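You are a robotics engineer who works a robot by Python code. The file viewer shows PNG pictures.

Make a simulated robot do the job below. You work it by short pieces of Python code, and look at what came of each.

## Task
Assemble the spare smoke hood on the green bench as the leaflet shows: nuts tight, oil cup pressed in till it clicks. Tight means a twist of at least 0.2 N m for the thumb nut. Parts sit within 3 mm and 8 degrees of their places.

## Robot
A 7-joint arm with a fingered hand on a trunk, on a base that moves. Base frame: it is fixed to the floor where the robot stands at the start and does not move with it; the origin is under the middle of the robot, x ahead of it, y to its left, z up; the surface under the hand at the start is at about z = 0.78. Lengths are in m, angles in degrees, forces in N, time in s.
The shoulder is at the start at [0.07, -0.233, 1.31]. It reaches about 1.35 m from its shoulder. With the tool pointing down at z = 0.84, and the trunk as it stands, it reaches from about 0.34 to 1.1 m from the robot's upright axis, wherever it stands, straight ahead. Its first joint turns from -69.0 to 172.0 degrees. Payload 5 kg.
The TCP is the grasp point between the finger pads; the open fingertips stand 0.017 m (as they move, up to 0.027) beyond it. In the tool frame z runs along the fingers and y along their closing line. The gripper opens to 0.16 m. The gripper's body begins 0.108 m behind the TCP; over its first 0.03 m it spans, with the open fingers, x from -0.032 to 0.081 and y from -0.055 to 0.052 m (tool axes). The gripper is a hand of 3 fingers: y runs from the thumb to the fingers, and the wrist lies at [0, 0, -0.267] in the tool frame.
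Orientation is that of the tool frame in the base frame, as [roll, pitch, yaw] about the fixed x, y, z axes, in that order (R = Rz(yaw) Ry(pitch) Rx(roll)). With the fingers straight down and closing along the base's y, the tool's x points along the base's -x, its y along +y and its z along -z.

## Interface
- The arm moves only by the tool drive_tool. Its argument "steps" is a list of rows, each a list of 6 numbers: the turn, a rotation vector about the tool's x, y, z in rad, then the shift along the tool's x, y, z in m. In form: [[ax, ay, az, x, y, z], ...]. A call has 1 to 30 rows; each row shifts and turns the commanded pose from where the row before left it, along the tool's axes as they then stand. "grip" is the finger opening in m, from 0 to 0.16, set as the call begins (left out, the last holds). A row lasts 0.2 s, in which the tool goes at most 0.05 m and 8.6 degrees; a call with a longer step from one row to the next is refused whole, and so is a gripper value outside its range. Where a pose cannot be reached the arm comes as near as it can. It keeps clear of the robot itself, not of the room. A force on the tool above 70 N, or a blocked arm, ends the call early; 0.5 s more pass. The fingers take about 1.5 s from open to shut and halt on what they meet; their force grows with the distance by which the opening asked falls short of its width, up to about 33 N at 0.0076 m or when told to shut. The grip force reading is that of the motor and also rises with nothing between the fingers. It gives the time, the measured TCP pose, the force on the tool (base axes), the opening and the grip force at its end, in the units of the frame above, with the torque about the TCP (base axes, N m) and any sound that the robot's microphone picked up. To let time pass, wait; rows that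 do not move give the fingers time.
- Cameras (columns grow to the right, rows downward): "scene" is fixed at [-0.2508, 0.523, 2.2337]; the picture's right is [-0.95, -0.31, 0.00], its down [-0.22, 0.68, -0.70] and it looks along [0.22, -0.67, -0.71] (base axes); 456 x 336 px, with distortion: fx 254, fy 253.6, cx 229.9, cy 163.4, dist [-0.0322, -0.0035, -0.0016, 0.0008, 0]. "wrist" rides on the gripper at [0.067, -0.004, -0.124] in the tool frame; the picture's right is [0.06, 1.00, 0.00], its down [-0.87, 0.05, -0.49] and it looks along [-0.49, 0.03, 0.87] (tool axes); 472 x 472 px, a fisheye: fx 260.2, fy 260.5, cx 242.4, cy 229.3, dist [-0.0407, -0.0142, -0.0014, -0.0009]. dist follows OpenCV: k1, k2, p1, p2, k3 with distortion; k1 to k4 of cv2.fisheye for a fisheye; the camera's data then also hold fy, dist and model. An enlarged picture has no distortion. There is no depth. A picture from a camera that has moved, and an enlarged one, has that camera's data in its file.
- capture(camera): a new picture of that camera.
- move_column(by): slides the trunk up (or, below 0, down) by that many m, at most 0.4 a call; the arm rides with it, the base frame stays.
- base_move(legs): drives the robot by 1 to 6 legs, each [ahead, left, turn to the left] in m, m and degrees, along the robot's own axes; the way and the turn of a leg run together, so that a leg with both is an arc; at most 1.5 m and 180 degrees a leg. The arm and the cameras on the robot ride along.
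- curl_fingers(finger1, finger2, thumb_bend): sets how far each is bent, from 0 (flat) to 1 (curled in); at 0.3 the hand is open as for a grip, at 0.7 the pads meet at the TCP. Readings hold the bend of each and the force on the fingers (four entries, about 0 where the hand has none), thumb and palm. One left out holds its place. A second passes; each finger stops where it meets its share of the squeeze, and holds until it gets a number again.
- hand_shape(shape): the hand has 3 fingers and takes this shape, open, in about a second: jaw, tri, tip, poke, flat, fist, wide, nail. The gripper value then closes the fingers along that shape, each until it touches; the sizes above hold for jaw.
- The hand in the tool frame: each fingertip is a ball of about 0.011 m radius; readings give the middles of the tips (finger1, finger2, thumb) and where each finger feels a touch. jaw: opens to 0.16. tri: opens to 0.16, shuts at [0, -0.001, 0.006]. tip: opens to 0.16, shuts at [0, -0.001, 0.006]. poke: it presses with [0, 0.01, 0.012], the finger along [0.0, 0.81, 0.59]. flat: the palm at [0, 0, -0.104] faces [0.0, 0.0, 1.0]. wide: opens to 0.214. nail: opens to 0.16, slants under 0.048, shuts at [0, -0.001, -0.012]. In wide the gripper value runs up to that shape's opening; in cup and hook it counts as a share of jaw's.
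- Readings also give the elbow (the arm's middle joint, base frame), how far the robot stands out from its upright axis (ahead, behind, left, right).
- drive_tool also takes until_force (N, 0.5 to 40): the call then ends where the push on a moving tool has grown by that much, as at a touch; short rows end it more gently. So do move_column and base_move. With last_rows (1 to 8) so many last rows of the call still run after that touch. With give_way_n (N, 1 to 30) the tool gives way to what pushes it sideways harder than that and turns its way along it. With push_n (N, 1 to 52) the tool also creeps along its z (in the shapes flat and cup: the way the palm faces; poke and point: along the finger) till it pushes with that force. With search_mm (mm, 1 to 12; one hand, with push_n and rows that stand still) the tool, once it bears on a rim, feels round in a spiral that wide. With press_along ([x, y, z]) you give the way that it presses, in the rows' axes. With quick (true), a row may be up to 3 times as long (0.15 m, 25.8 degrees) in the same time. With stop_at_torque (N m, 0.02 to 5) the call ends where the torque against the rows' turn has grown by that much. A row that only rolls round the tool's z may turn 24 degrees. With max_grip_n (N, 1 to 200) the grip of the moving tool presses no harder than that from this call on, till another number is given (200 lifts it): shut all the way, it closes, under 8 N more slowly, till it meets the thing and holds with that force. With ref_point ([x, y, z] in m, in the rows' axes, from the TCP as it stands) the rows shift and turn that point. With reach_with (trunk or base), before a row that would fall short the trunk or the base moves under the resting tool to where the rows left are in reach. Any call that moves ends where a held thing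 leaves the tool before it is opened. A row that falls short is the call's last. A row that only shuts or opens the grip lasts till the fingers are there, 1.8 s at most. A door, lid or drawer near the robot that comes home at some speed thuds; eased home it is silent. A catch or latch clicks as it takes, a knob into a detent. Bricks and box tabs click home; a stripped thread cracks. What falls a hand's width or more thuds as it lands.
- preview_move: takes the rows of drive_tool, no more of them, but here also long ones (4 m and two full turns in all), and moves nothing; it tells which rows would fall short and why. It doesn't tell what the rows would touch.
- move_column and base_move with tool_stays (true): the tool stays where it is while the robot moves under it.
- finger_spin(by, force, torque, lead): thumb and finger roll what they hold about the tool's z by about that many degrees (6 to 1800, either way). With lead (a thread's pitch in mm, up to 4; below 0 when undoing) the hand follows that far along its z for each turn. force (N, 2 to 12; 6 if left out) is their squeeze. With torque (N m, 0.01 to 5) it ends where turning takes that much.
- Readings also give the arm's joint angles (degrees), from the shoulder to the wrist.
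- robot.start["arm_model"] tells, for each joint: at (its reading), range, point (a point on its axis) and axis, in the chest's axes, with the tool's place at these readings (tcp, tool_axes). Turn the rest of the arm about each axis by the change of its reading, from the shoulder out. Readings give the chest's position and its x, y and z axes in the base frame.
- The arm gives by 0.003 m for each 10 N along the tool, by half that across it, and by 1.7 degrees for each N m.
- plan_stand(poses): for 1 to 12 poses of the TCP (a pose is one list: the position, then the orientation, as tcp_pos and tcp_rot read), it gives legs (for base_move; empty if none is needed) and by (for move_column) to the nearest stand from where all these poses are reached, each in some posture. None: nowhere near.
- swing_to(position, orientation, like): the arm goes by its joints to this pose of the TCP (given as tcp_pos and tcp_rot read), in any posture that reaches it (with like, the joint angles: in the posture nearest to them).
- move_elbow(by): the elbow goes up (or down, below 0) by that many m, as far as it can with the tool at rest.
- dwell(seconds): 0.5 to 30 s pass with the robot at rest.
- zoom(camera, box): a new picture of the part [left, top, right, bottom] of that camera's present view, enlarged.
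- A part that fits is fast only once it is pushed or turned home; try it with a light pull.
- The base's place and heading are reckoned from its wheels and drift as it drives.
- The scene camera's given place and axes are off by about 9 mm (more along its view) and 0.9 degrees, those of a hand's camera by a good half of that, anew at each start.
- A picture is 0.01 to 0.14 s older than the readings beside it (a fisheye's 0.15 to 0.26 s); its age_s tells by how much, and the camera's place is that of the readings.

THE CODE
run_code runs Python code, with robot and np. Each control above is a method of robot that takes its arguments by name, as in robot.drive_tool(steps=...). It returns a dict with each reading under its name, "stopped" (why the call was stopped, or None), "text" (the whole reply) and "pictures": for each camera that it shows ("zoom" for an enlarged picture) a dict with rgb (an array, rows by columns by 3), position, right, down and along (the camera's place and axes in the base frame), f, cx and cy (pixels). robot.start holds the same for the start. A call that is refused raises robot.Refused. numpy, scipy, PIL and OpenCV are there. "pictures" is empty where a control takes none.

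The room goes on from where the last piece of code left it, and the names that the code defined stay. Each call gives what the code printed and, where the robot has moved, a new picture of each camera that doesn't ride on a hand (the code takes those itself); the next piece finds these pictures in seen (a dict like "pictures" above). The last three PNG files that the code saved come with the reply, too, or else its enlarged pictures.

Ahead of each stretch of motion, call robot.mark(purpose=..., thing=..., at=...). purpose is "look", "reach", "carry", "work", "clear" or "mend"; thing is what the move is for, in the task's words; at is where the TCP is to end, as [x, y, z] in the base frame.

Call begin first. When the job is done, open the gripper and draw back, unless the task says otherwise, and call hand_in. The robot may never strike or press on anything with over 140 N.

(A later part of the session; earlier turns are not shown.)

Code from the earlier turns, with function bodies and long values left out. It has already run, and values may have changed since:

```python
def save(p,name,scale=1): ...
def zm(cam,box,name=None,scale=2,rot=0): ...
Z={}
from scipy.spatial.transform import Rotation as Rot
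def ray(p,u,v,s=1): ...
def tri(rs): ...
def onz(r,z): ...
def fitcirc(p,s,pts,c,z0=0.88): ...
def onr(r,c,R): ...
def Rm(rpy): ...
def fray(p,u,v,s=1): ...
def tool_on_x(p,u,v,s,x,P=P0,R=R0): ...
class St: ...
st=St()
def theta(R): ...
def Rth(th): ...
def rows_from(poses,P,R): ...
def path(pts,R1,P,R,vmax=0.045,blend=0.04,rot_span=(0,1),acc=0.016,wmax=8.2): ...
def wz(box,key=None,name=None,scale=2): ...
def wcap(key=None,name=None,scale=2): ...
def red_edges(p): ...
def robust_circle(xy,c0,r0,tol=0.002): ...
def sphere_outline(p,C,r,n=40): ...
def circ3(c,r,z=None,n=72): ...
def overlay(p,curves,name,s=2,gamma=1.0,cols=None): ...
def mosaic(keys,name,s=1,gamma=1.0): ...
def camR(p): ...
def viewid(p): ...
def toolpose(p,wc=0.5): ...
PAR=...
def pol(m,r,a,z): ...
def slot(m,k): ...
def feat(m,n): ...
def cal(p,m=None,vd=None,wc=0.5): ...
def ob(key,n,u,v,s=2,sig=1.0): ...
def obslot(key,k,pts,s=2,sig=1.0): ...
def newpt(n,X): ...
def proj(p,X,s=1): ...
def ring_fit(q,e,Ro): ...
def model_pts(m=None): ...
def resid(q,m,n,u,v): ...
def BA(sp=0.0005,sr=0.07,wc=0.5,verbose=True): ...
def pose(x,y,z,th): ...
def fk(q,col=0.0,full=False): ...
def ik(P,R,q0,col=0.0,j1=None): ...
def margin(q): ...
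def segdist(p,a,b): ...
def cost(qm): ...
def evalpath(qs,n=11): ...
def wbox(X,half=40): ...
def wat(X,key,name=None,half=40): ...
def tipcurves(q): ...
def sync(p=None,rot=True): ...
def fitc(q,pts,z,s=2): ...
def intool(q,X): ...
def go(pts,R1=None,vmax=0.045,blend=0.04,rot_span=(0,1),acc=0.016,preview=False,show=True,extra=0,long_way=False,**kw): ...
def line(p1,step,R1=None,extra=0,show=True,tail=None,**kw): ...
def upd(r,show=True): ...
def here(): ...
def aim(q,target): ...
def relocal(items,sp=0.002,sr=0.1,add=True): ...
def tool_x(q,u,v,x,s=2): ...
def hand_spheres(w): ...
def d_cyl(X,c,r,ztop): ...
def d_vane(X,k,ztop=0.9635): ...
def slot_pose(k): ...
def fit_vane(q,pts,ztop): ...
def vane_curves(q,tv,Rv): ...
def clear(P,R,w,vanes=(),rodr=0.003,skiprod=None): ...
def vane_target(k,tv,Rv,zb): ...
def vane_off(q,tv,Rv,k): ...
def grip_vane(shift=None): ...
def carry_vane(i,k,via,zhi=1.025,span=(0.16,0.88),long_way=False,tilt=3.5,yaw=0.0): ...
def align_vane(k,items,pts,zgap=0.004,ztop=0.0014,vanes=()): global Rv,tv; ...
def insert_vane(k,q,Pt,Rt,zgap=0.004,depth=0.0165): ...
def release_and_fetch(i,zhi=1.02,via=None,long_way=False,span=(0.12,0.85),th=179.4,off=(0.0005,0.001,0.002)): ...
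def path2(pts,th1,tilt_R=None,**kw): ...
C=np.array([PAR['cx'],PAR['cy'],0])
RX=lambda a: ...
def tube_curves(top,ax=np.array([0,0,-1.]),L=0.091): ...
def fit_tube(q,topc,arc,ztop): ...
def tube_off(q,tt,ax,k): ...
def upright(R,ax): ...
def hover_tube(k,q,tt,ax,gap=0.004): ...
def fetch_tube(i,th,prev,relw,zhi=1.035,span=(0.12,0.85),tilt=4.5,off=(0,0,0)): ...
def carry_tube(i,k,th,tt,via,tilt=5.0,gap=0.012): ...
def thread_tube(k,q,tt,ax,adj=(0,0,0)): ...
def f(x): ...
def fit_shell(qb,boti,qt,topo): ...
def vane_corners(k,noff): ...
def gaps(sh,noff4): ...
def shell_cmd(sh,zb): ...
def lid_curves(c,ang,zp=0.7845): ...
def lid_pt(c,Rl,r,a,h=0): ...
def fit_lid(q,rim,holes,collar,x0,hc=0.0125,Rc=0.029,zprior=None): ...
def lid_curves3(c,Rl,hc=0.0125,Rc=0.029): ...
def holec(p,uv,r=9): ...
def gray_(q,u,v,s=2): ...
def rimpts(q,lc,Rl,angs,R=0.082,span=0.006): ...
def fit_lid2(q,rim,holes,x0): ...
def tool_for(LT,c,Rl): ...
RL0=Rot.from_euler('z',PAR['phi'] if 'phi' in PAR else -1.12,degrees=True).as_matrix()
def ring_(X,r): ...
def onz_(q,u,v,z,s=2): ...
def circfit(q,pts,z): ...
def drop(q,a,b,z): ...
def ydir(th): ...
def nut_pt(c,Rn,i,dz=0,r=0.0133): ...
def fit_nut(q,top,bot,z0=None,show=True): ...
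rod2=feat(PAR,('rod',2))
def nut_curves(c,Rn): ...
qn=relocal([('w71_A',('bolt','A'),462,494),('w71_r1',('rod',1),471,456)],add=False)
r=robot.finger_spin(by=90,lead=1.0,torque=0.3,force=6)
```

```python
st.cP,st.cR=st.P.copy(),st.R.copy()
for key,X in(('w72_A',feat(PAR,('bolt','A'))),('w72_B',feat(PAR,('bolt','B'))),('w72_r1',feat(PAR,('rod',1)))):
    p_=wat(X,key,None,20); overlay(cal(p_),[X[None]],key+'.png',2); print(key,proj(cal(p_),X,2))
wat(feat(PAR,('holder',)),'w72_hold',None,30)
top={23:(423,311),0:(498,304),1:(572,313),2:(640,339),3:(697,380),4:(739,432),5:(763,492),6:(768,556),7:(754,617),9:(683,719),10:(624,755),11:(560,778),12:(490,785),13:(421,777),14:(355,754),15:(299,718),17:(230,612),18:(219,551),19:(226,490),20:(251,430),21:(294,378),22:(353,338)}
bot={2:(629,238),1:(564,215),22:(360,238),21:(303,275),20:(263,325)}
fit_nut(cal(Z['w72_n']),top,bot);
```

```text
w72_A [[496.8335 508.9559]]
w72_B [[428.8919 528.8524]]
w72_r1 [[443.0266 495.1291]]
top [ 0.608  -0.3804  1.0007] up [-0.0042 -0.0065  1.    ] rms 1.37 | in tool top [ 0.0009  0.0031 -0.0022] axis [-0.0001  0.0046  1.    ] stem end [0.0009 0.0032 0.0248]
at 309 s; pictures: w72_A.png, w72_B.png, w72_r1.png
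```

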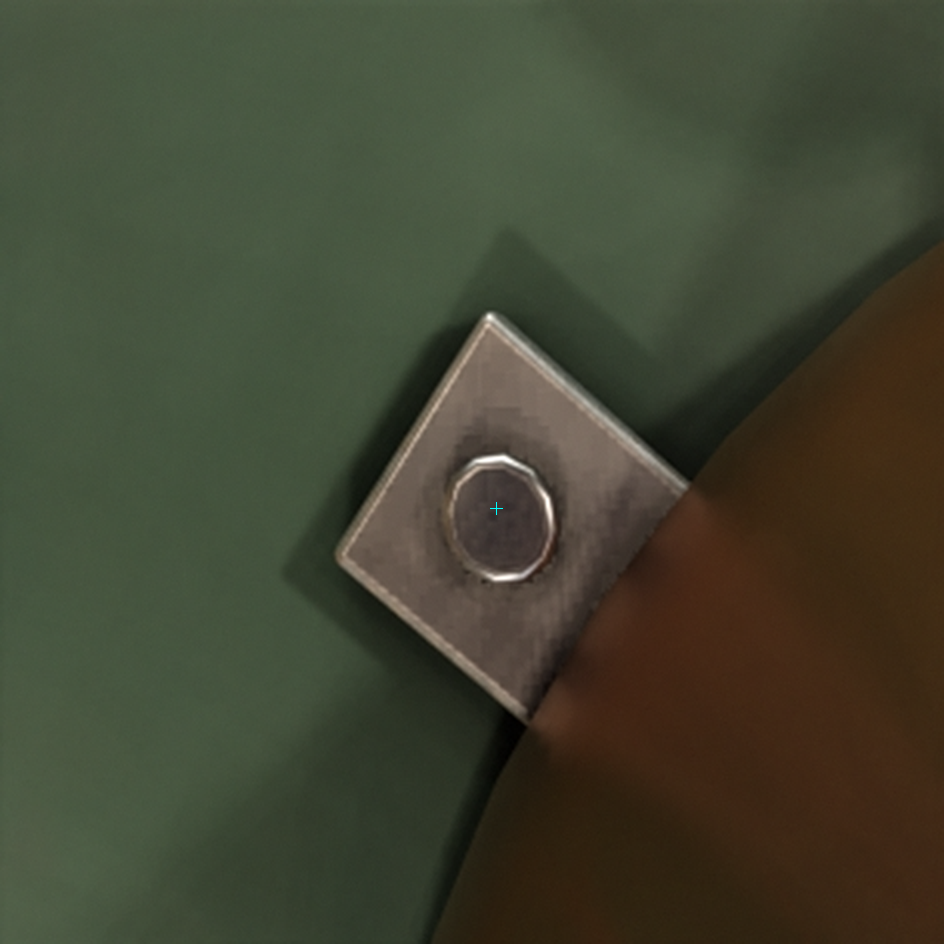

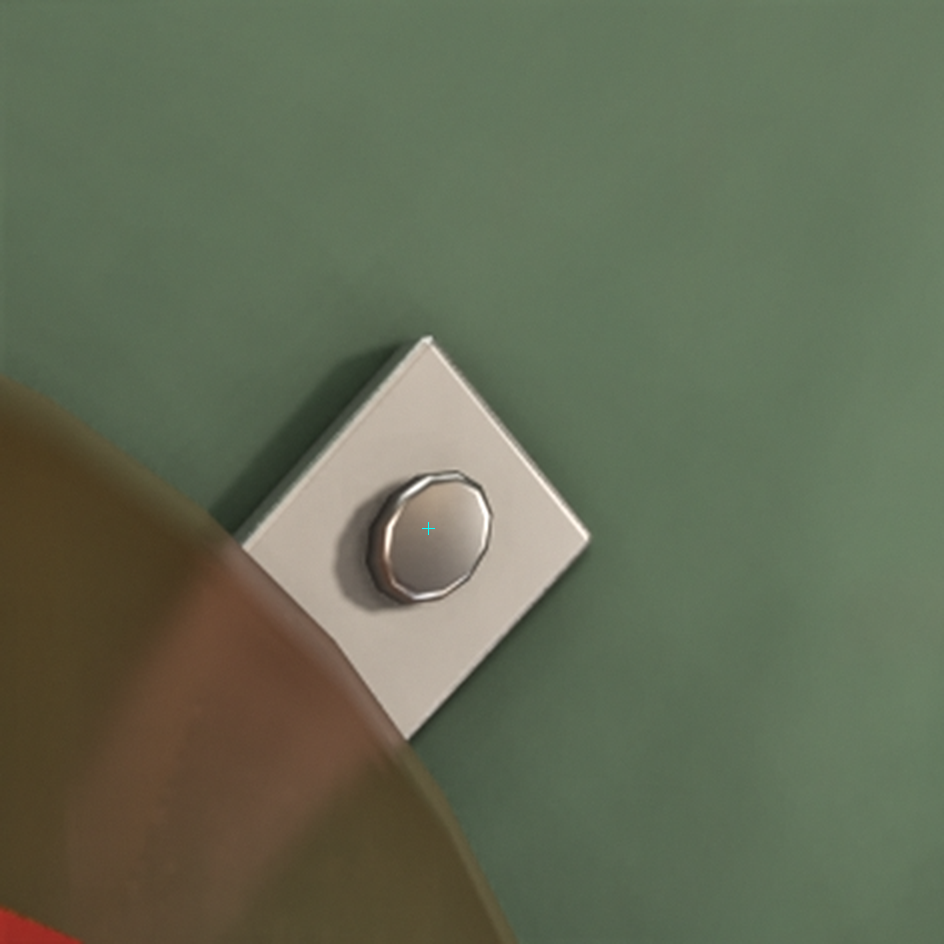

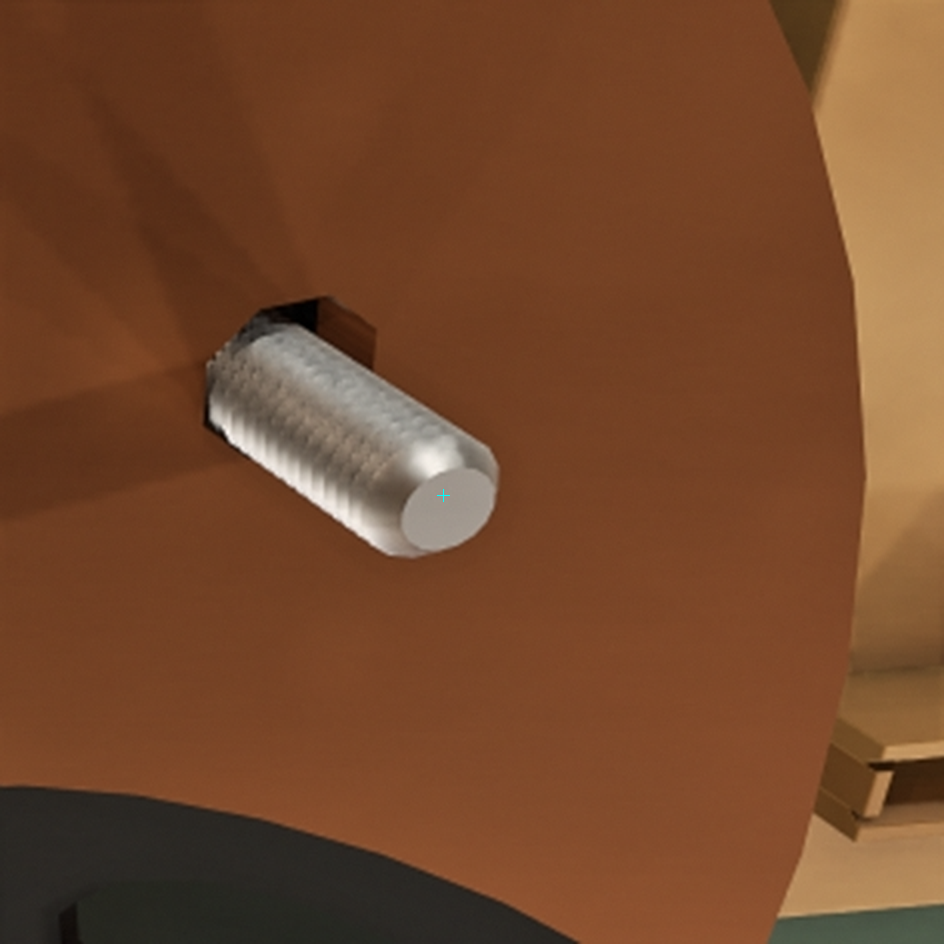

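```python
qn=relocal([('w72_A',('bolt','A'),501,518),('w72_B',('bolt','B'),436,536),('w72_r1',('rod',1),448,509)],add=False)
print(qn['tR'].T@(rod2-qn['tP']),qn['tP'])
r=line([st.cP+[0,0,0.002]+st.cR@np.array([0.0004,0.0005,0])],0.003)
r=robot.finger_spin(by=720,lead=0.3,force=5); print(r['text']); upd(r,False)
q=cal(wcap('w73','w73.png',2)); p=wz([205,180,285,260],'w73_n','a.png')
```

```text
view shift mm [-0.55 -0.05 -0.3 ] deg [-0.08  0.03 -0.03] rms px 0.41
[0.0006 0.0032 0.0148] [ 0.6078 -0.3836  0.9982]
t=309.6 p=[0.6081, -0.3834, 1.0012] rot=[179.8, 0.2] th=80.1 F=[0.4, -1.5, 0.3] T=[0.04, -0.04, -0.02] w=0.0234 gf=0.0 j=[88, 64, -96, 121, -84, -5, 67]
   err mm [0.21 0.64 0.3 ] deg [0. 0. 0.]
time_s: 377.1
tcp_pos: [0.6073, -0.3813, 0.9996]
tcp_rot: [-179.2, -1.3, 62.8]
wrist_force: [1.2, 0.6, 0.6]
mean force: [0.79, 0.22, 0.03]
wrist_torque: [0.02, -0.02, 0.03]
grip_width: 0.0133
finger_force: 3.4
shape: tip
bend: [0.68, 0.68, 0.65]
finger forces: [2.6, 1.1, 0.0, 0.0, 3.2, 0.0]
fingertips: [[0.0146, 0.0146, 0.0073], [-0.0144, 0.0146, 0.0058], [-0.0002, -0.0221, 0.0053]]
touch: [[0.0075, 0.0104, 0.007], [-0.0088, 0.0081, 0.0064], [0.0006, -0.0124, 0.0044]]
joint angles: [86.0, 64.0, -93.7, 120.8, -83.7, -4.6, 173.7]
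elbow: [0.3497, -0.7186, 1.4097]
trunk travel left (down, up): [-0.822, 0.118]
robot x, y, heading: [-0.0003, -0.001, 0.1]
stands out: [0.685, 0.28, 0.28, 0.813]
chest position: [0.0049, -0.0077, 1.4288]
chest axes: [[1.0, 0.0, -0.0037], [0.0, 1.0, 0.0052], [0.0037, -0.0052, 1.0]]
fingers rolled: 437.0
strokes: 9
stopped: the arm has no room for the strokes
at 377 s; pictures: scene, w73.png, a.png
```

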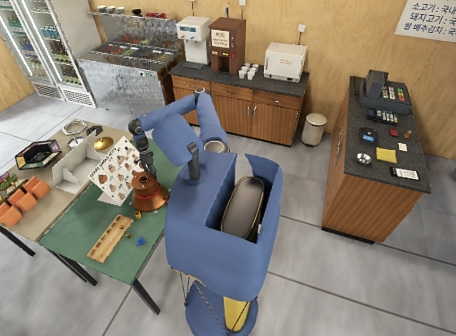

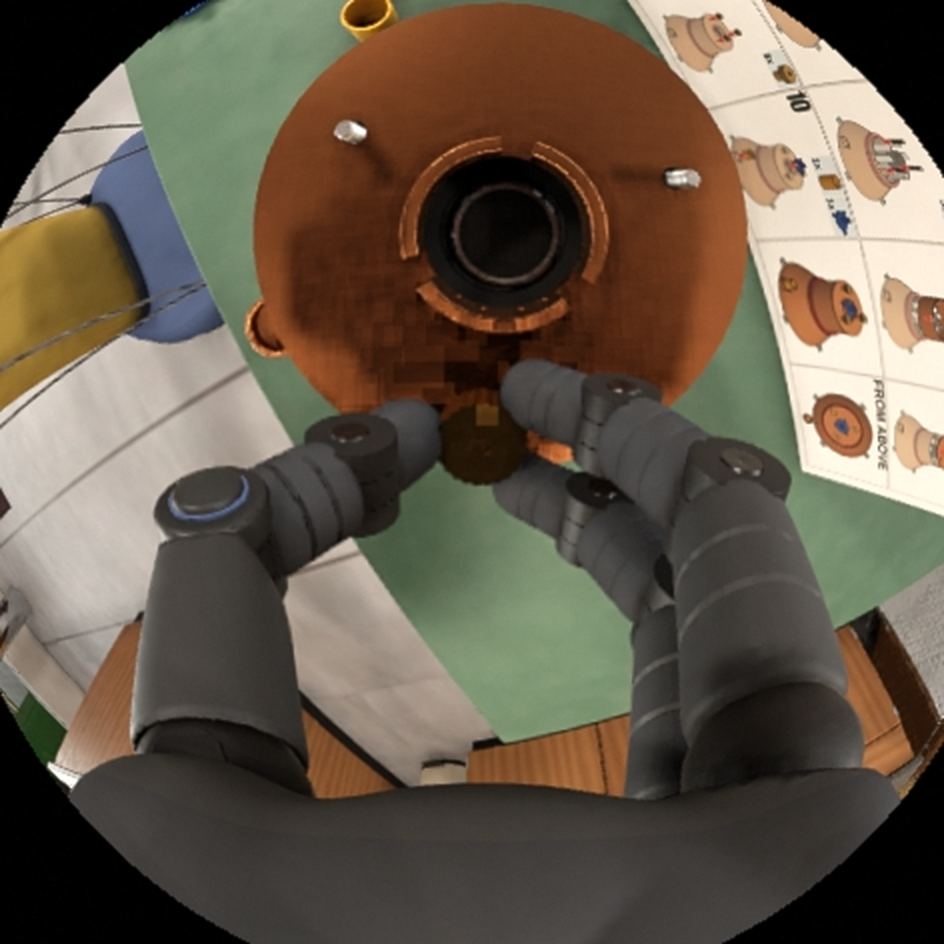

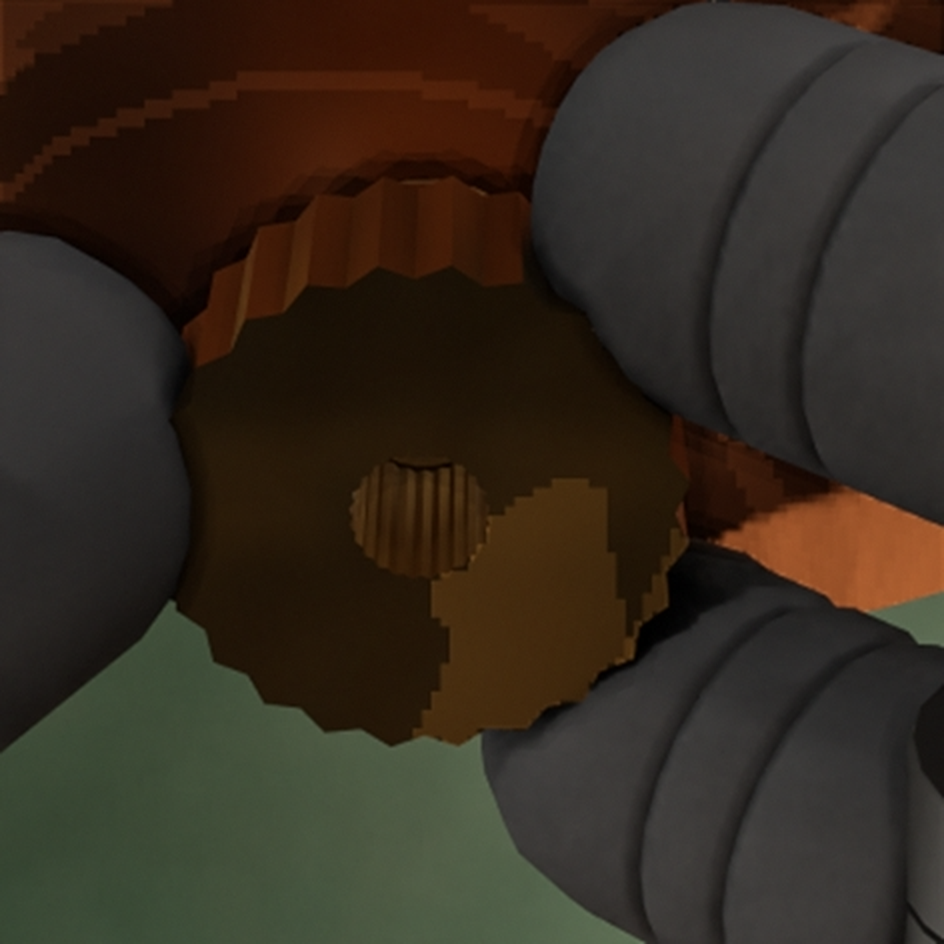

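```python
st.cP,st.cR=st.P.copy(),st.R.copy()
for key,X in(('w73_r0',feat(PAR,('rod',0))),('w73_r1',feat(PAR,('rod',1)))):
    p_=wat(X,key,None,20); overlay(cal(p_),[X[None]],key+'.png',2); print(key,proj(cal(p_),X,2))
overlay(cal(Z['w73_n']),[],'a.png',2,gamma=0.45)
print(r['text'][-300:]); print(robot.start['arm_model'])
```

```text
w73_r0 [[418.3908 524.8433]]
w73_r1 [[510.5153 524.0697]]
p): [-0.822, 0.118]
robot x, y, heading: [-0.0003, -0.001, 0.1]
stands out: [0.685, 0.28, 0.28, 0.813]
chest position: [0.0049, -0.0077, 1.4288]
chest axes: [[1.0, 0.0, -0.0037], [0.0, 1.0, 0.0052], [0.0037, -0.0052, 1.0]]
fingers rolled: 437.0
strokes: 9
stopped: the arm has no room for the strokes
{'at': [-2.02, 122.62, 3.99, 118.02, -74.68, 28.84, 33.75], 'range': [[-66.0, 170.0], [-23.0, 147.0], [-147.0, 147.0], [2.0, 144.0], [-84.0, 84.0], [-115.0, 115.0], [-172.0, 172.0]], 'point': [[0.067, -0.1378, 0.0015], [0.067, -0.2257, 0.002], [0.07, -0.3671, 0.0936], [0.1147, -0.6956, 0.3082], [0.5035, -0.5415, 0.2279], [0.529, -0.5802, 0.1459], [0.5292, -0.5807, 0.0909]], 'axis': [[0.0, -1.0, 0.0057], [-0.9995, 0.0002, 0.033], [0.0178, -0.8392, 0.5435], [-0.0418, 0.5425, 0.839], [0.4851, -0.7231, 0.4918], [0.8314, 0.5556, -0.0031], [0.0034, -0.0106, -0.9999]], 'slides': [False, False, False, False, False, False, False], 'tcp': [0.5299, -0.583, -0.1208], 'tool_axes': [[-1.0, -0.0002, -0.0034], [-0.0001, 0.9999, -0.0106], [0.0034, -0.0106, -0.9999]]}
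at 377 s; pictures: w73_r0.png, w73_r1.png, a.png
```

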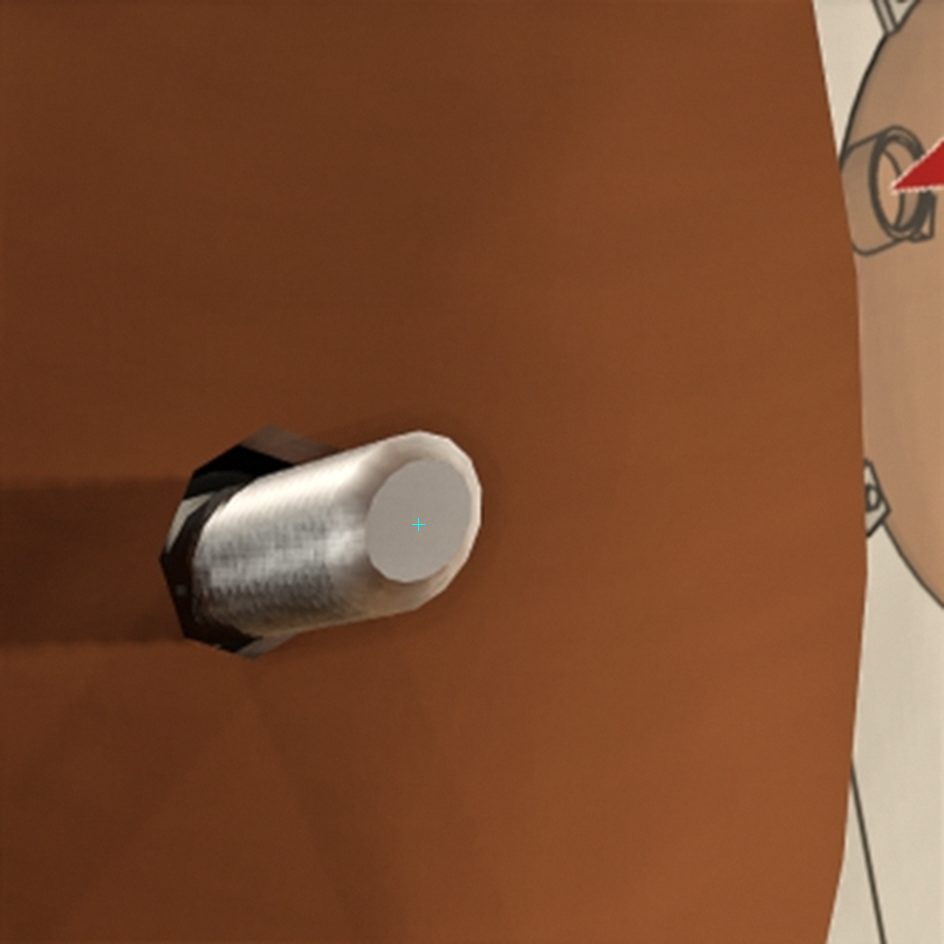

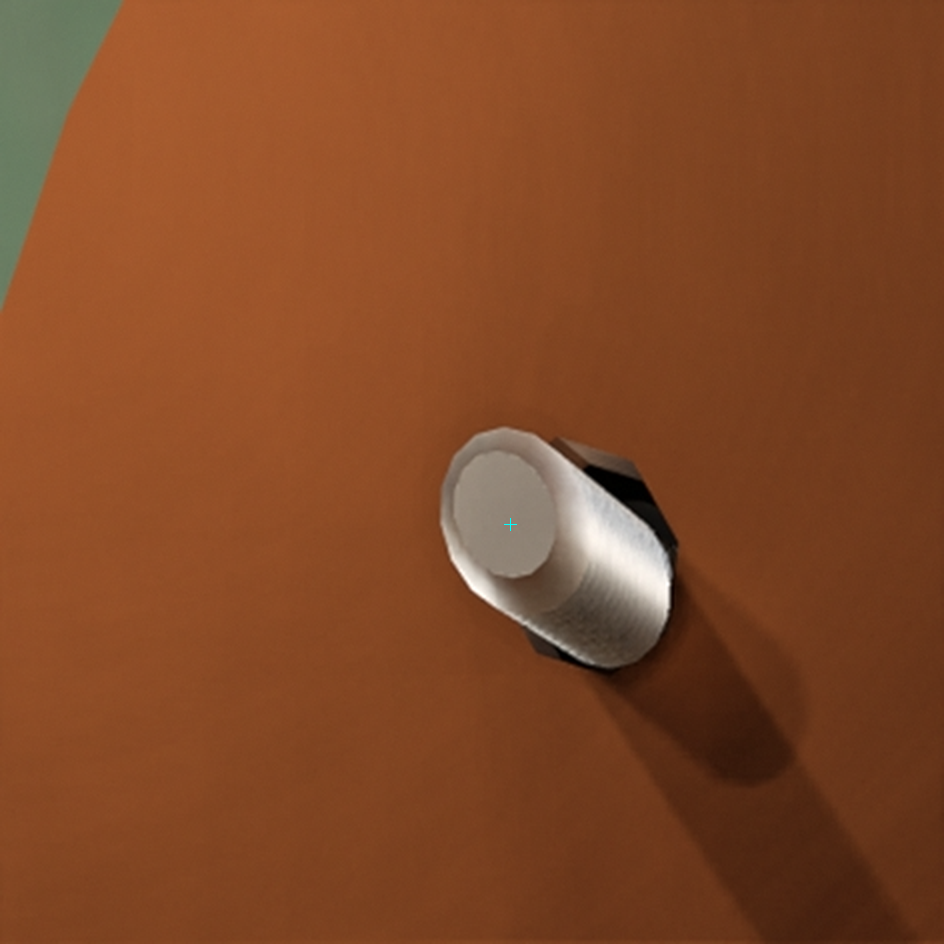

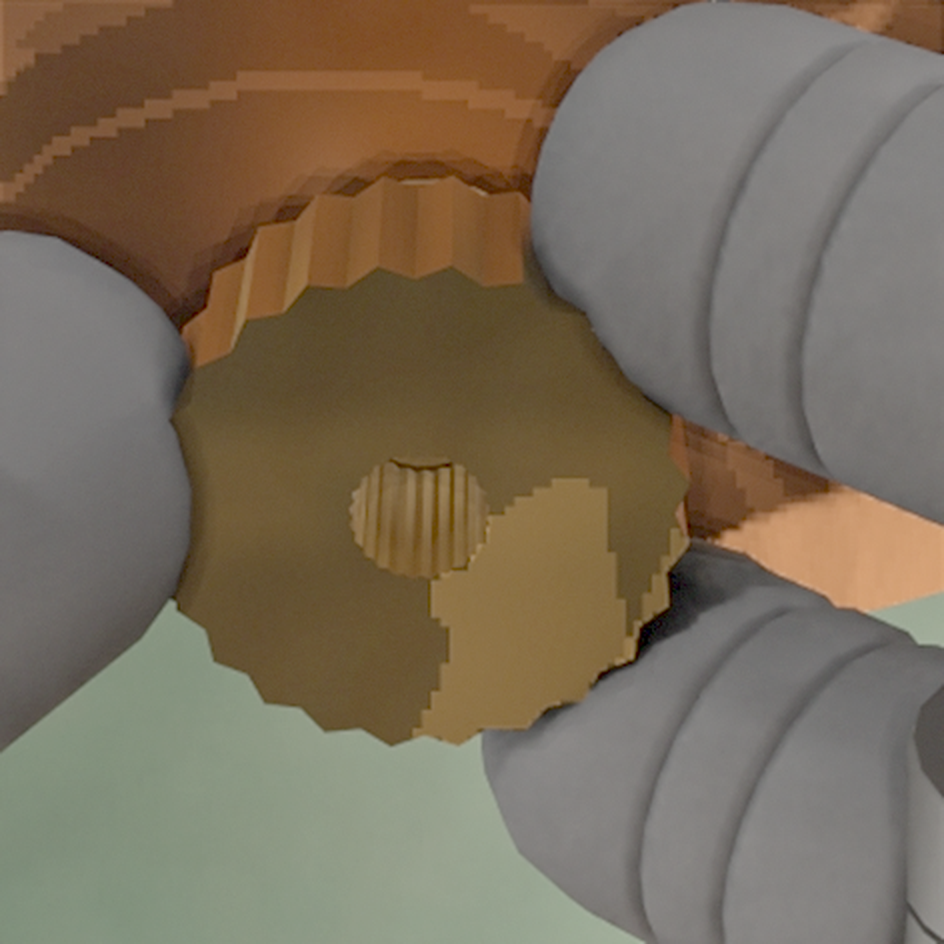

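```python
qq=relocal([('w73_r0',('rod',0),419,521),('w73_r1',('rod',1),505,514)],add=False)
top={0:(380,267),1:(453,266),23:(310,286),22:(246,319),6:(689,481),7:(689,541),8:(669,602),11:(526,726),12:(459,745),13:(391,745),14:(326,731),15:(265,703),16:(213,660)}
bot={0:(385,178),1:(455,176),23:(318,196),22:(258,227),21:(214,271)}
c_,R_,ct_,ax_=fit_nut(cal(Z['w73_n']),top,bot)
print(qq['tP'],qq['tR'].T@(rod2-qq['tP']))
# height from the known axis
def top_z(q,uv,rod):
    o,d=gray_(q,*uv,2); t=(rod[:2]-o[:2])@d[:2]/(d[:2]@d[:2]); return o+t*d
print(top_z(cal(Z['w73_n']),(420,516),rod2), top_z(cal(Z['w72_n']),(493,555),rod2))
fit_nut(cal(Z['w72_n']),{23:(423,311),0:(498,304),1:(572,313),2:(640,339),3:(697,380),4:(739,432),5:(763,492),6:(768,556),7:(754,617),9:(683,719),10:(624,755),11:(560,778),12:(490,785),13:(421,777),14:(355,754),15:(299,718),17:(230,612),18:(219,551),19:(226,490),20:(251,430),21:(294,378),22:(353,338)},{});
# lid height from its rim
ql=cal(Z['w73']); rim=rimpts(ql,np.array([C[0]-0.001,C[1],0.969]),RL0,range(0,360,5)); print(len(rim))
for z in(0.967,0.969,0.971): print(circfit(ql,rim,z))
```

```text
view shift mm [ 0.14 -0.28 -0.26] deg [-0.01 -0.    0.09] rms px 0.06
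top [ 0.6078 -0.3804  0.9984] up [ 0.0103 -0.0042  0.9999] rms 1.19 | in tool top [ 0.0011 -0.0004  0.001 ] axis [-0.0219  0.0031  0.9998] stem end [ 0.0005 -0.0004  0.028 ]
[ 0.6077 -0.3817  0.9994] [ 0.0008 -0.0003  0.016 ]
[ 0.6078 -0.3804  0.9985] [ 0.6078 -0.3805  0.9998]
top [ 0.6073 -0.3804  1.0006] up [ 0.0013 -0.0075  1.    ] rms 1.18 | in tool top [ 0.001   0.0031 -0.0024] axis [0.0053 0.0061 1.    ] stem end [0.0012 0.0032 0.0246]
51
(array([ 0.6364, -0.3304,  0.967 ]), np.float64(0.08310224586039096))
(array([ 0.6364, -0.3303,  0.969 ]), np.float64(0.08208433363912347))
(array([ 0.6364, -0.3302,  0.971 ]), np.float64(0.08106642141785214))
at 377 s; pictures: none, as the robot has not moved
```

```python
def roll_rows(deg,step=23.5,ease=True):
    n=int(np.ceil(abs(deg)/step))+(1 if ease else 0); w=np.ones(n)
    if ease: w[0]=w[-1]=0.5
    return [[0,0,float(np.radians(deg)*x/w.sum()),0,0,0] for x in w]
def apply_rows(rows):
    for a in rows:
        st.cP=st.cP+st.cR@np.array(a[3:]); st.cR=st.cR@Rot.from_rotvec(a[:3]).as_matrix()
rows=[[0,0,0,0.0003,0,-0.001],[0,0,0,0.0003,0,-0.001]]+roll_rows(-300)+[[0]*6]
print(robot.preview_move(steps=rows)['text'])
r=upd(robot.drive_tool(steps=rows,grip=0.028)); apply_rows(rows); print(r['fingertips'],r['finger forces'],st.cP)
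q=cal(wcap('w74','w74.png',2)); p=wz([205,180,285,260],'w74_n','a.png')
```

```text
every row is in reach
fingertips at the last pose, as now bent (base frame): [[0.623, -0.395, 0.994], [0.593, -0.396, 0.995], [0.606, -0.358, 0.997]]
t=381.2 p=[0.6068, -0.3809, 1.0013] rot=[-178.5, -0.1] th=273.2 F=[0.5, 0.3, 0.6] T=[0.05, 0.01, -0.02] w=0.0274 gf=0.1 j=[103, 62, -115, 122, -74, -1, -125]
[[0.0154, 0.0246, 0.0078], [-0.0148, 0.0239, 0.0059], [-0.0005, -0.0254, 0.0058]] [0.1, 0.0, 0.0, 0.0, 0.1, 0.0] [ 0.6076 -0.3808  1.0016]
at 381 s; pictures: scene, w74.png, a.png
```

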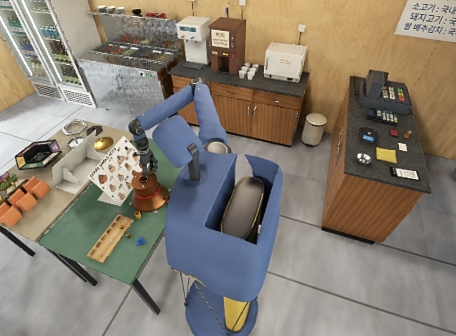

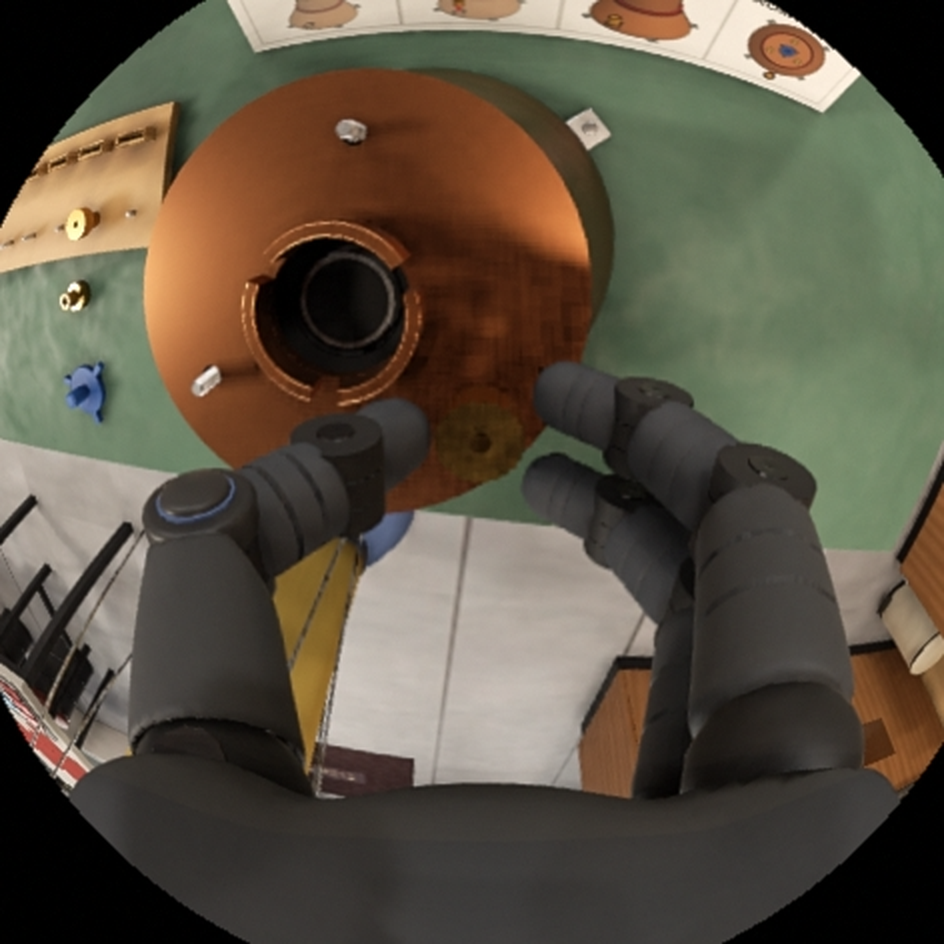

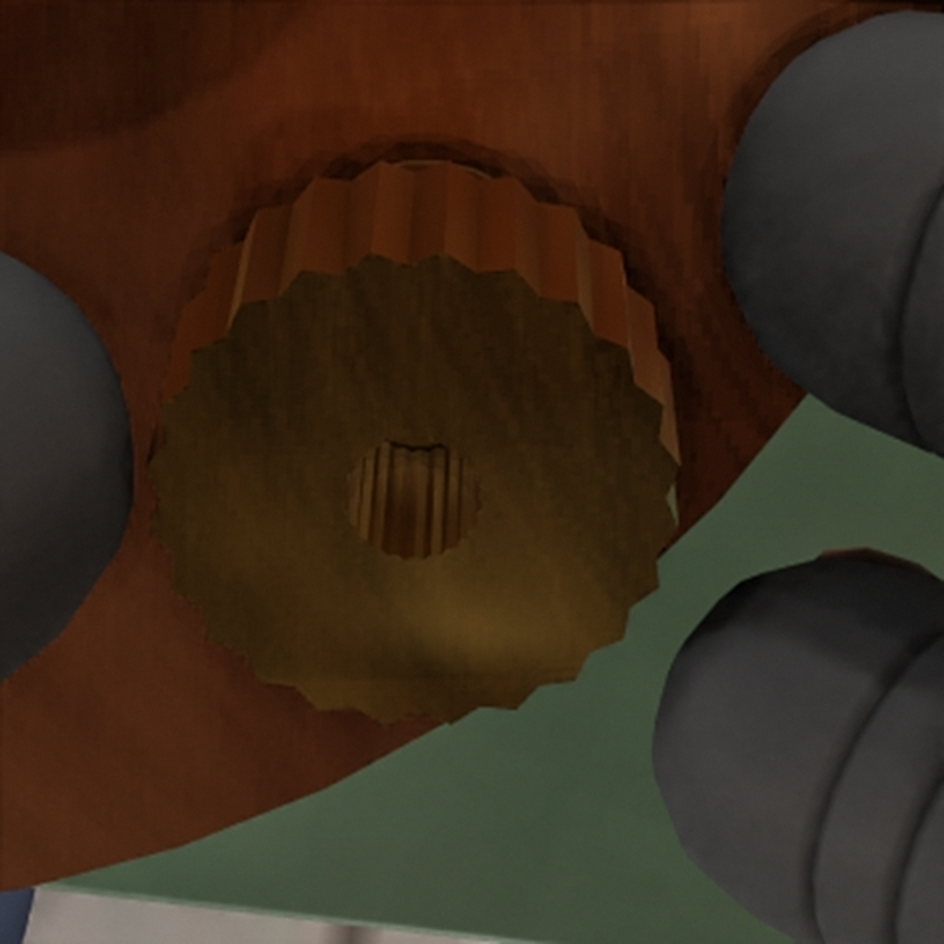

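```python
Rv=Rth(theta(st.cR))
r=line([st.cP+[0.0003,0,-0.0008]],0.003,R1=Rv,show=False)
rows=[[0]*6]+roll_rows(285)
r=upd(robot.drive_tool(steps=rows,grip=0.0,max_grip_n=8,stop_at_torque=0.12)); apply_rows(rows); print(r['fingertips'],r['finger forces'],st.cP)
q=cal(wcap('w75')); p=wz([205,180,285,260],'w75_n'); overlay(cal(p),[],'a.png',2,gamma=0.5)
```

```text
t=385.7 p=[0.6087, -0.3802, 0.999] rot=[-179.9, -0.2] th=347.9 F=[0.0, 1.3, 1.3] T=[0.03, 0.02, -0.03] w=0.0147 gf=5.5 j=[101, 62, -112, 122, -77, -2, 161]
   > touch: [[0.0088, 0.0068, 0.0058], [-0.01, 0.0081, 0.0071], [0.0008, -0.0122, 0.0039]]
[[0.0144, 0.0128, 0.0066], [-0.0149, 0.0136, 0.006], [0.0004, -0.022, 0.0039]] [4.6, 4.6, 0.1, 0.0, 5.9, 0.0] [ 0.6079 -0.3808  1.0008]
at 386 s; pictures: scene, a.png
```

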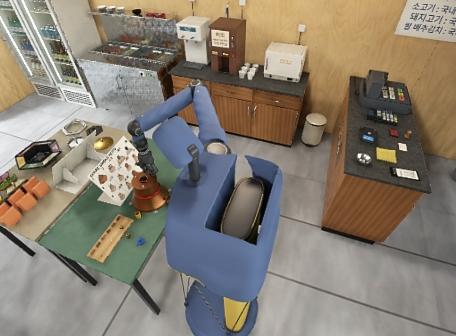

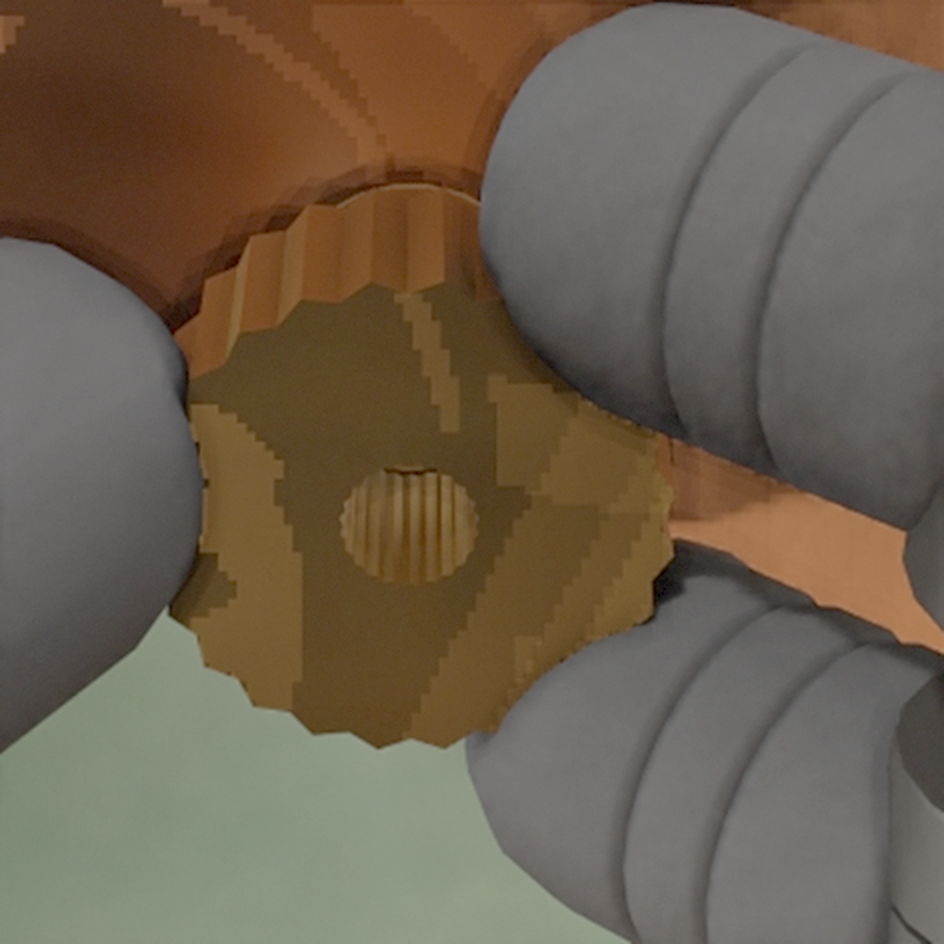

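```python
def hole_auto(p):
    return None
def resync_roll():
    "after a stop in a roll: take the real heading as the commanded one"
    st.cR=Rth(theta(st.R))
def cycle(back=315,fwd=315,up=0.0012,dn=0.0012,tq=0.12,dxy=(0,0)):
    d=st.cR.T@np.array([dxy[0],dxy[1],up])
    rows=[[0,0,0,*(d/2)]]*2+roll_rows(-back)
    d2=(st.cR@Rot.from_rotvec([0,0,-np.radians(back)]).as_matrix()).T@np.array([0,0,-dn])
    rows+=[[0,0,0,*d2]]
    r=upd(robot.drive_tool(steps=rows,grip=0.028)); apply_rows(rows)
    if r['stopped'] or 'out of reach' in r['text']: raise RuntimeError('back')
    rows=[[0]*6]+roll_rows(fwd)
    r=upd(robot.drive_tool(steps=rows,grip=0.0,max_grip_n=8,stop_at_torque=tq)); apply_rows(rows); print('   ',r['finger forces'])
    if r['stopped']: resync_roll()
    return r
for i in range(3):
    r=cycle()
    q=cal(wcap('w76_%d'%i)); p=wz([205,180,285,260],'w76_n%d'%i); overlay(cal(p),[],'a%d.png'%i,2,gamma=0.5)
    if r['stopped']: break
```

```text
t=390.9 p=[0.6069, -0.3815, 1.002] rot=[179.9, 0.0] th=303.1 F=[-0.4, -0.2, 0.4] T=[0.04, -0.01, -0.01] w=0.029 gf=0.0 j=[111, 59, -127, 122, -68, -1, -153]
t=395.5 p=[0.6081, -0.3813, 1.0005] rot=[-179.9, -0.1] th=347.9 F=[-0.6, -1.2, 0.2] T=[0.04, 0.01, 0.03] w=0.015 gf=5.5 j=[102, 61, -114, 122, -75, -2, 161]
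   > touch: [[0.0094, 0.009, 0.0052], [-0.0102, 0.0071, 0.0068], [0.0006, -0.012, 0.0033]]
    [3.3, 5.0, 0.1, 0.0, 6.2, 0.0]
t=400.5 p=[0.6082, -0.3814, 1.0008] rot=[-179.7, 0.1] th=303.0 F=[-0.3, 1.5, -0.5] T=[-0.01, 0.02, -0.03] w=0.0275 gf=0.1 j=[112, 58, -128, 122, -68, 0, -153]
t=405.0 p=[0.6084, -0.3815, 1.0004] rot=[-180.0, 0.2] th=348.0 F=[0.1, 3.0, -1.1] T=[0.0, 0.0, 0.06] w=0.0164 gf=8.3 j=[102, 62, -114, 122, -76, -2, 161]
   > touch: [[0.0078, 0.0092, 0.0064], [-0.0091, 0.0076, 0.0049], [0.0022, -0.013, 0.0039]]
    [6.0, 3.1, 0.1, 0.0, 5.5, 0.0]
t=410.1 p=[0.6077, -0.3816, 1.0006] rot=[180.0, -0.3] th=303.0 F=[0.2, 0.5, 0.8] T=[-0.02, 0.03, 0.0] w=0.028 gf=0.1 j=[112, 59, -127, 122, -68, -1, -153]
t=415.3 p=[0.6074, -0.3815, 1.0018] rot=[179.7, -0.3] th=67.4 F=[-0.2, 1.5, 0.5] T=[0.04, 0.02, -0.05] w=0.0138 gf=7.7 j=[104, 61, -117, 122, -74, -1, 81]
   > touch: [[0.0094, 0.0084, 0.0057], [-0.0095, 0.0078, 0.0058], [0.0009, -0.011, 0.0053]]
   > stopped in row 14: the torque grew by the amount asked; the commanded pose is now the measured one
    [4.5, 6.6, 0.0, 0.0, 5.1, 0.0]
at 415 s; pictures: scene, a0.png, a1.png, a2.png
```

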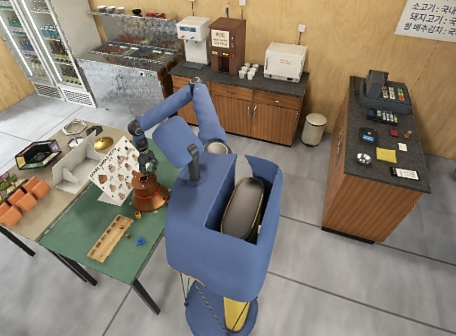

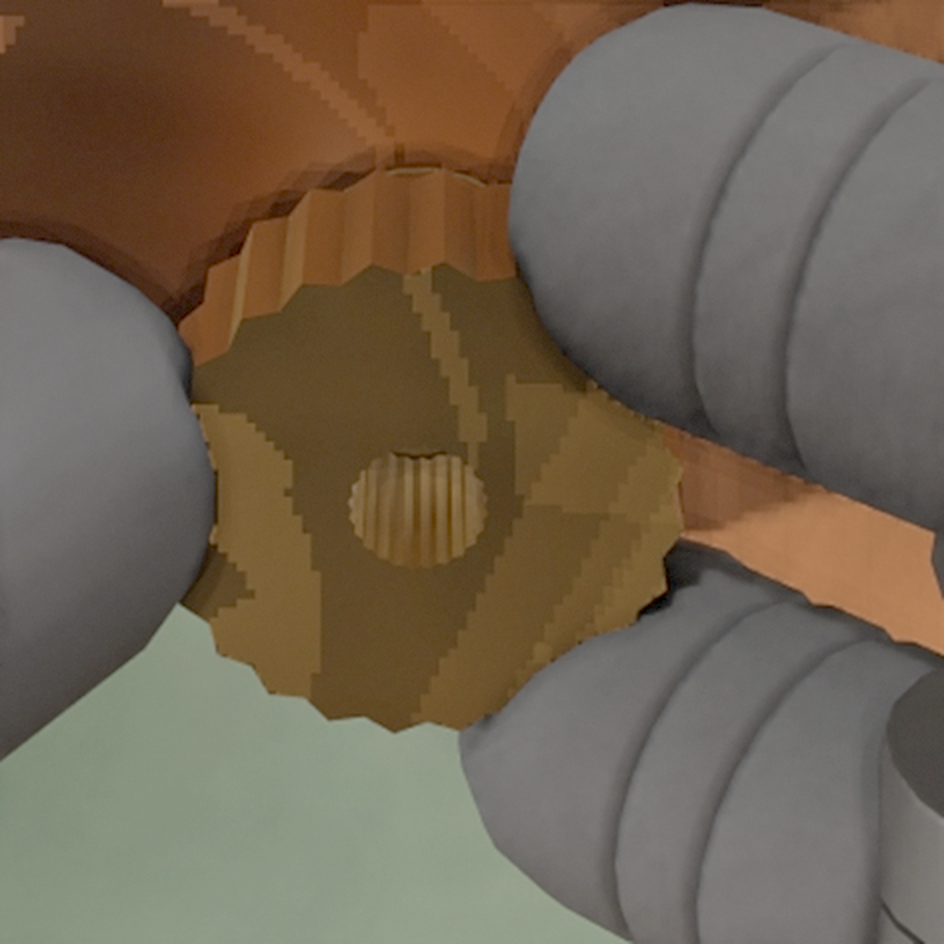

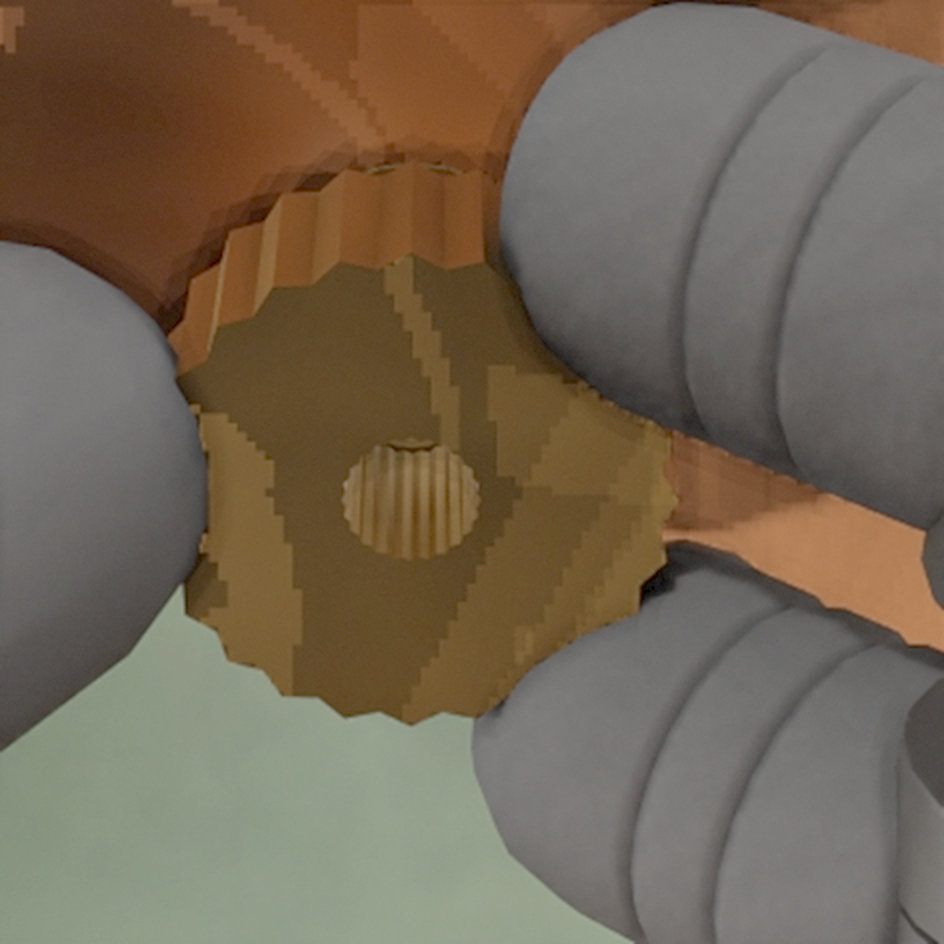

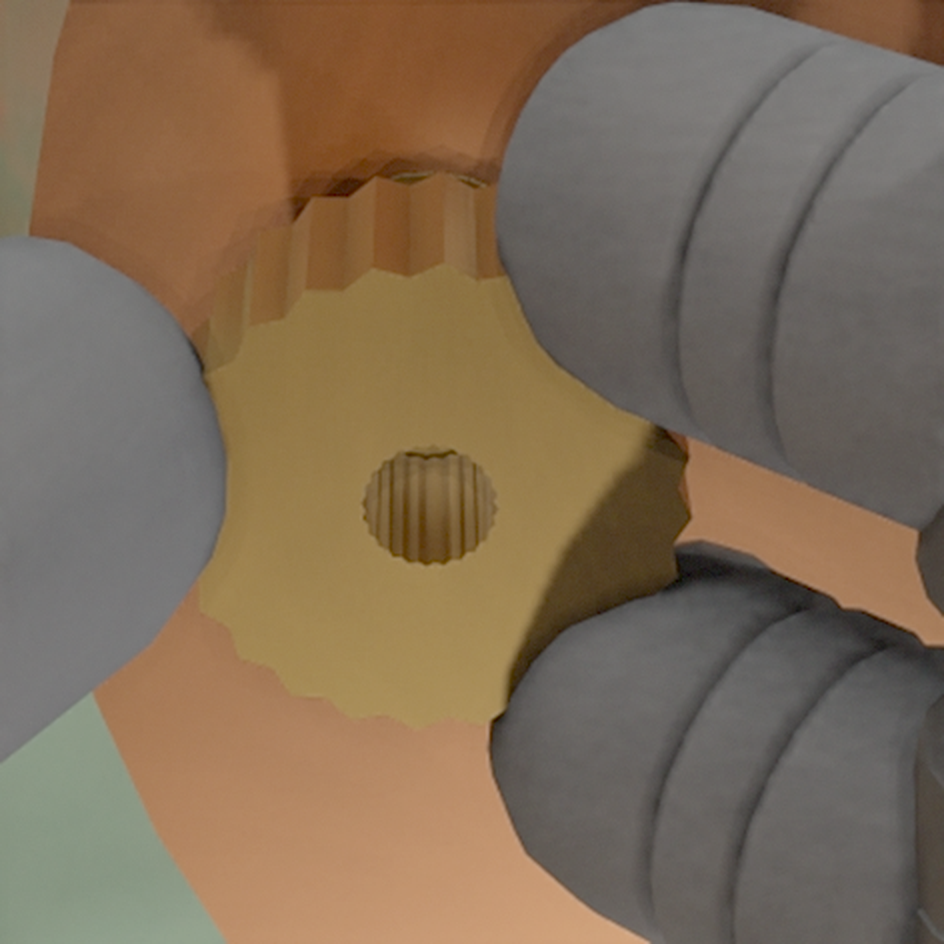

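```python
st.cP=st.P.copy(); st.cR=st.R.copy()
print('nut top',top_z(cal(p),(429,506),rod2))
Rv=Rth(theta(st.R))
rv=Rot.from_matrix(st.cR.T@Rv).as_rotvec()
rows=[[*(rv/2),0,0,0]]*2+roll_rows(-135)
Rb=Rv@Rot.from_rotvec([0,0,-np.radians(135)]).as_matrix()
d=Rb.T@np.array([0.0004,0,-0.005]); rows+=[[0,0,0,*(d/2)]]*2
r=upd(robot.drive_tool(steps=rows,grip=0.028)); apply_rows(rows); print(r['finger forces'])
rows=[[0]*6]*2
r=upd(robot.drive_tool(steps=rows,grip=0.0,max_grip_n=22)); print(r['finger forces'],r['fingertips'])
q=cal(wcap('w77')); p=wz([205,180,285,260],'w77_n'); overlay(cal(p),[],'a.png',2,gamma=0.6)
```

```text
nut top [ 0.6076 -0.381   0.9986]
t=417.9 p=[0.6064, -0.3817, 0.9959] rot=[179.9, 0.0] th=202.6 F=[0.0, 0.3, -0.1] T=[-0.02, -0.01, -0.02] w=0.0279 gf=0.0 j=[108, 60, -123, 122, -71, -1, -53]
[0.0, 0.1, 0.1, 0.0, 0.0, 0.0]
t=419.6 p=[0.6055, -0.3813, 0.9955] rot=[179.8, 0.0] th=202.5 F=[1.6, 0.0, 1.1] T=[-0.02, 0.04, 0.02] w=0.014 gf=21.7 j=[108, 60, -123, 122, -71, -1, -53]
   > mean force: [0.13, 0.27, 0.39]
   > touch: [[0.0088, 0.0067, 0.0063], [-0.01, 0.0044, 0.0053], [0.0, -0.0141, 0.0043]]
[9.5, 9.9, 0.0, 0.0, 19.9, 0.1] [[0.0148, 0.0113, 0.0061], [-0.0152, 0.0109, 0.0063], [-0.0003, -0.023, 0.0043]]
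at 420 s; pictures: scene, a.png
```

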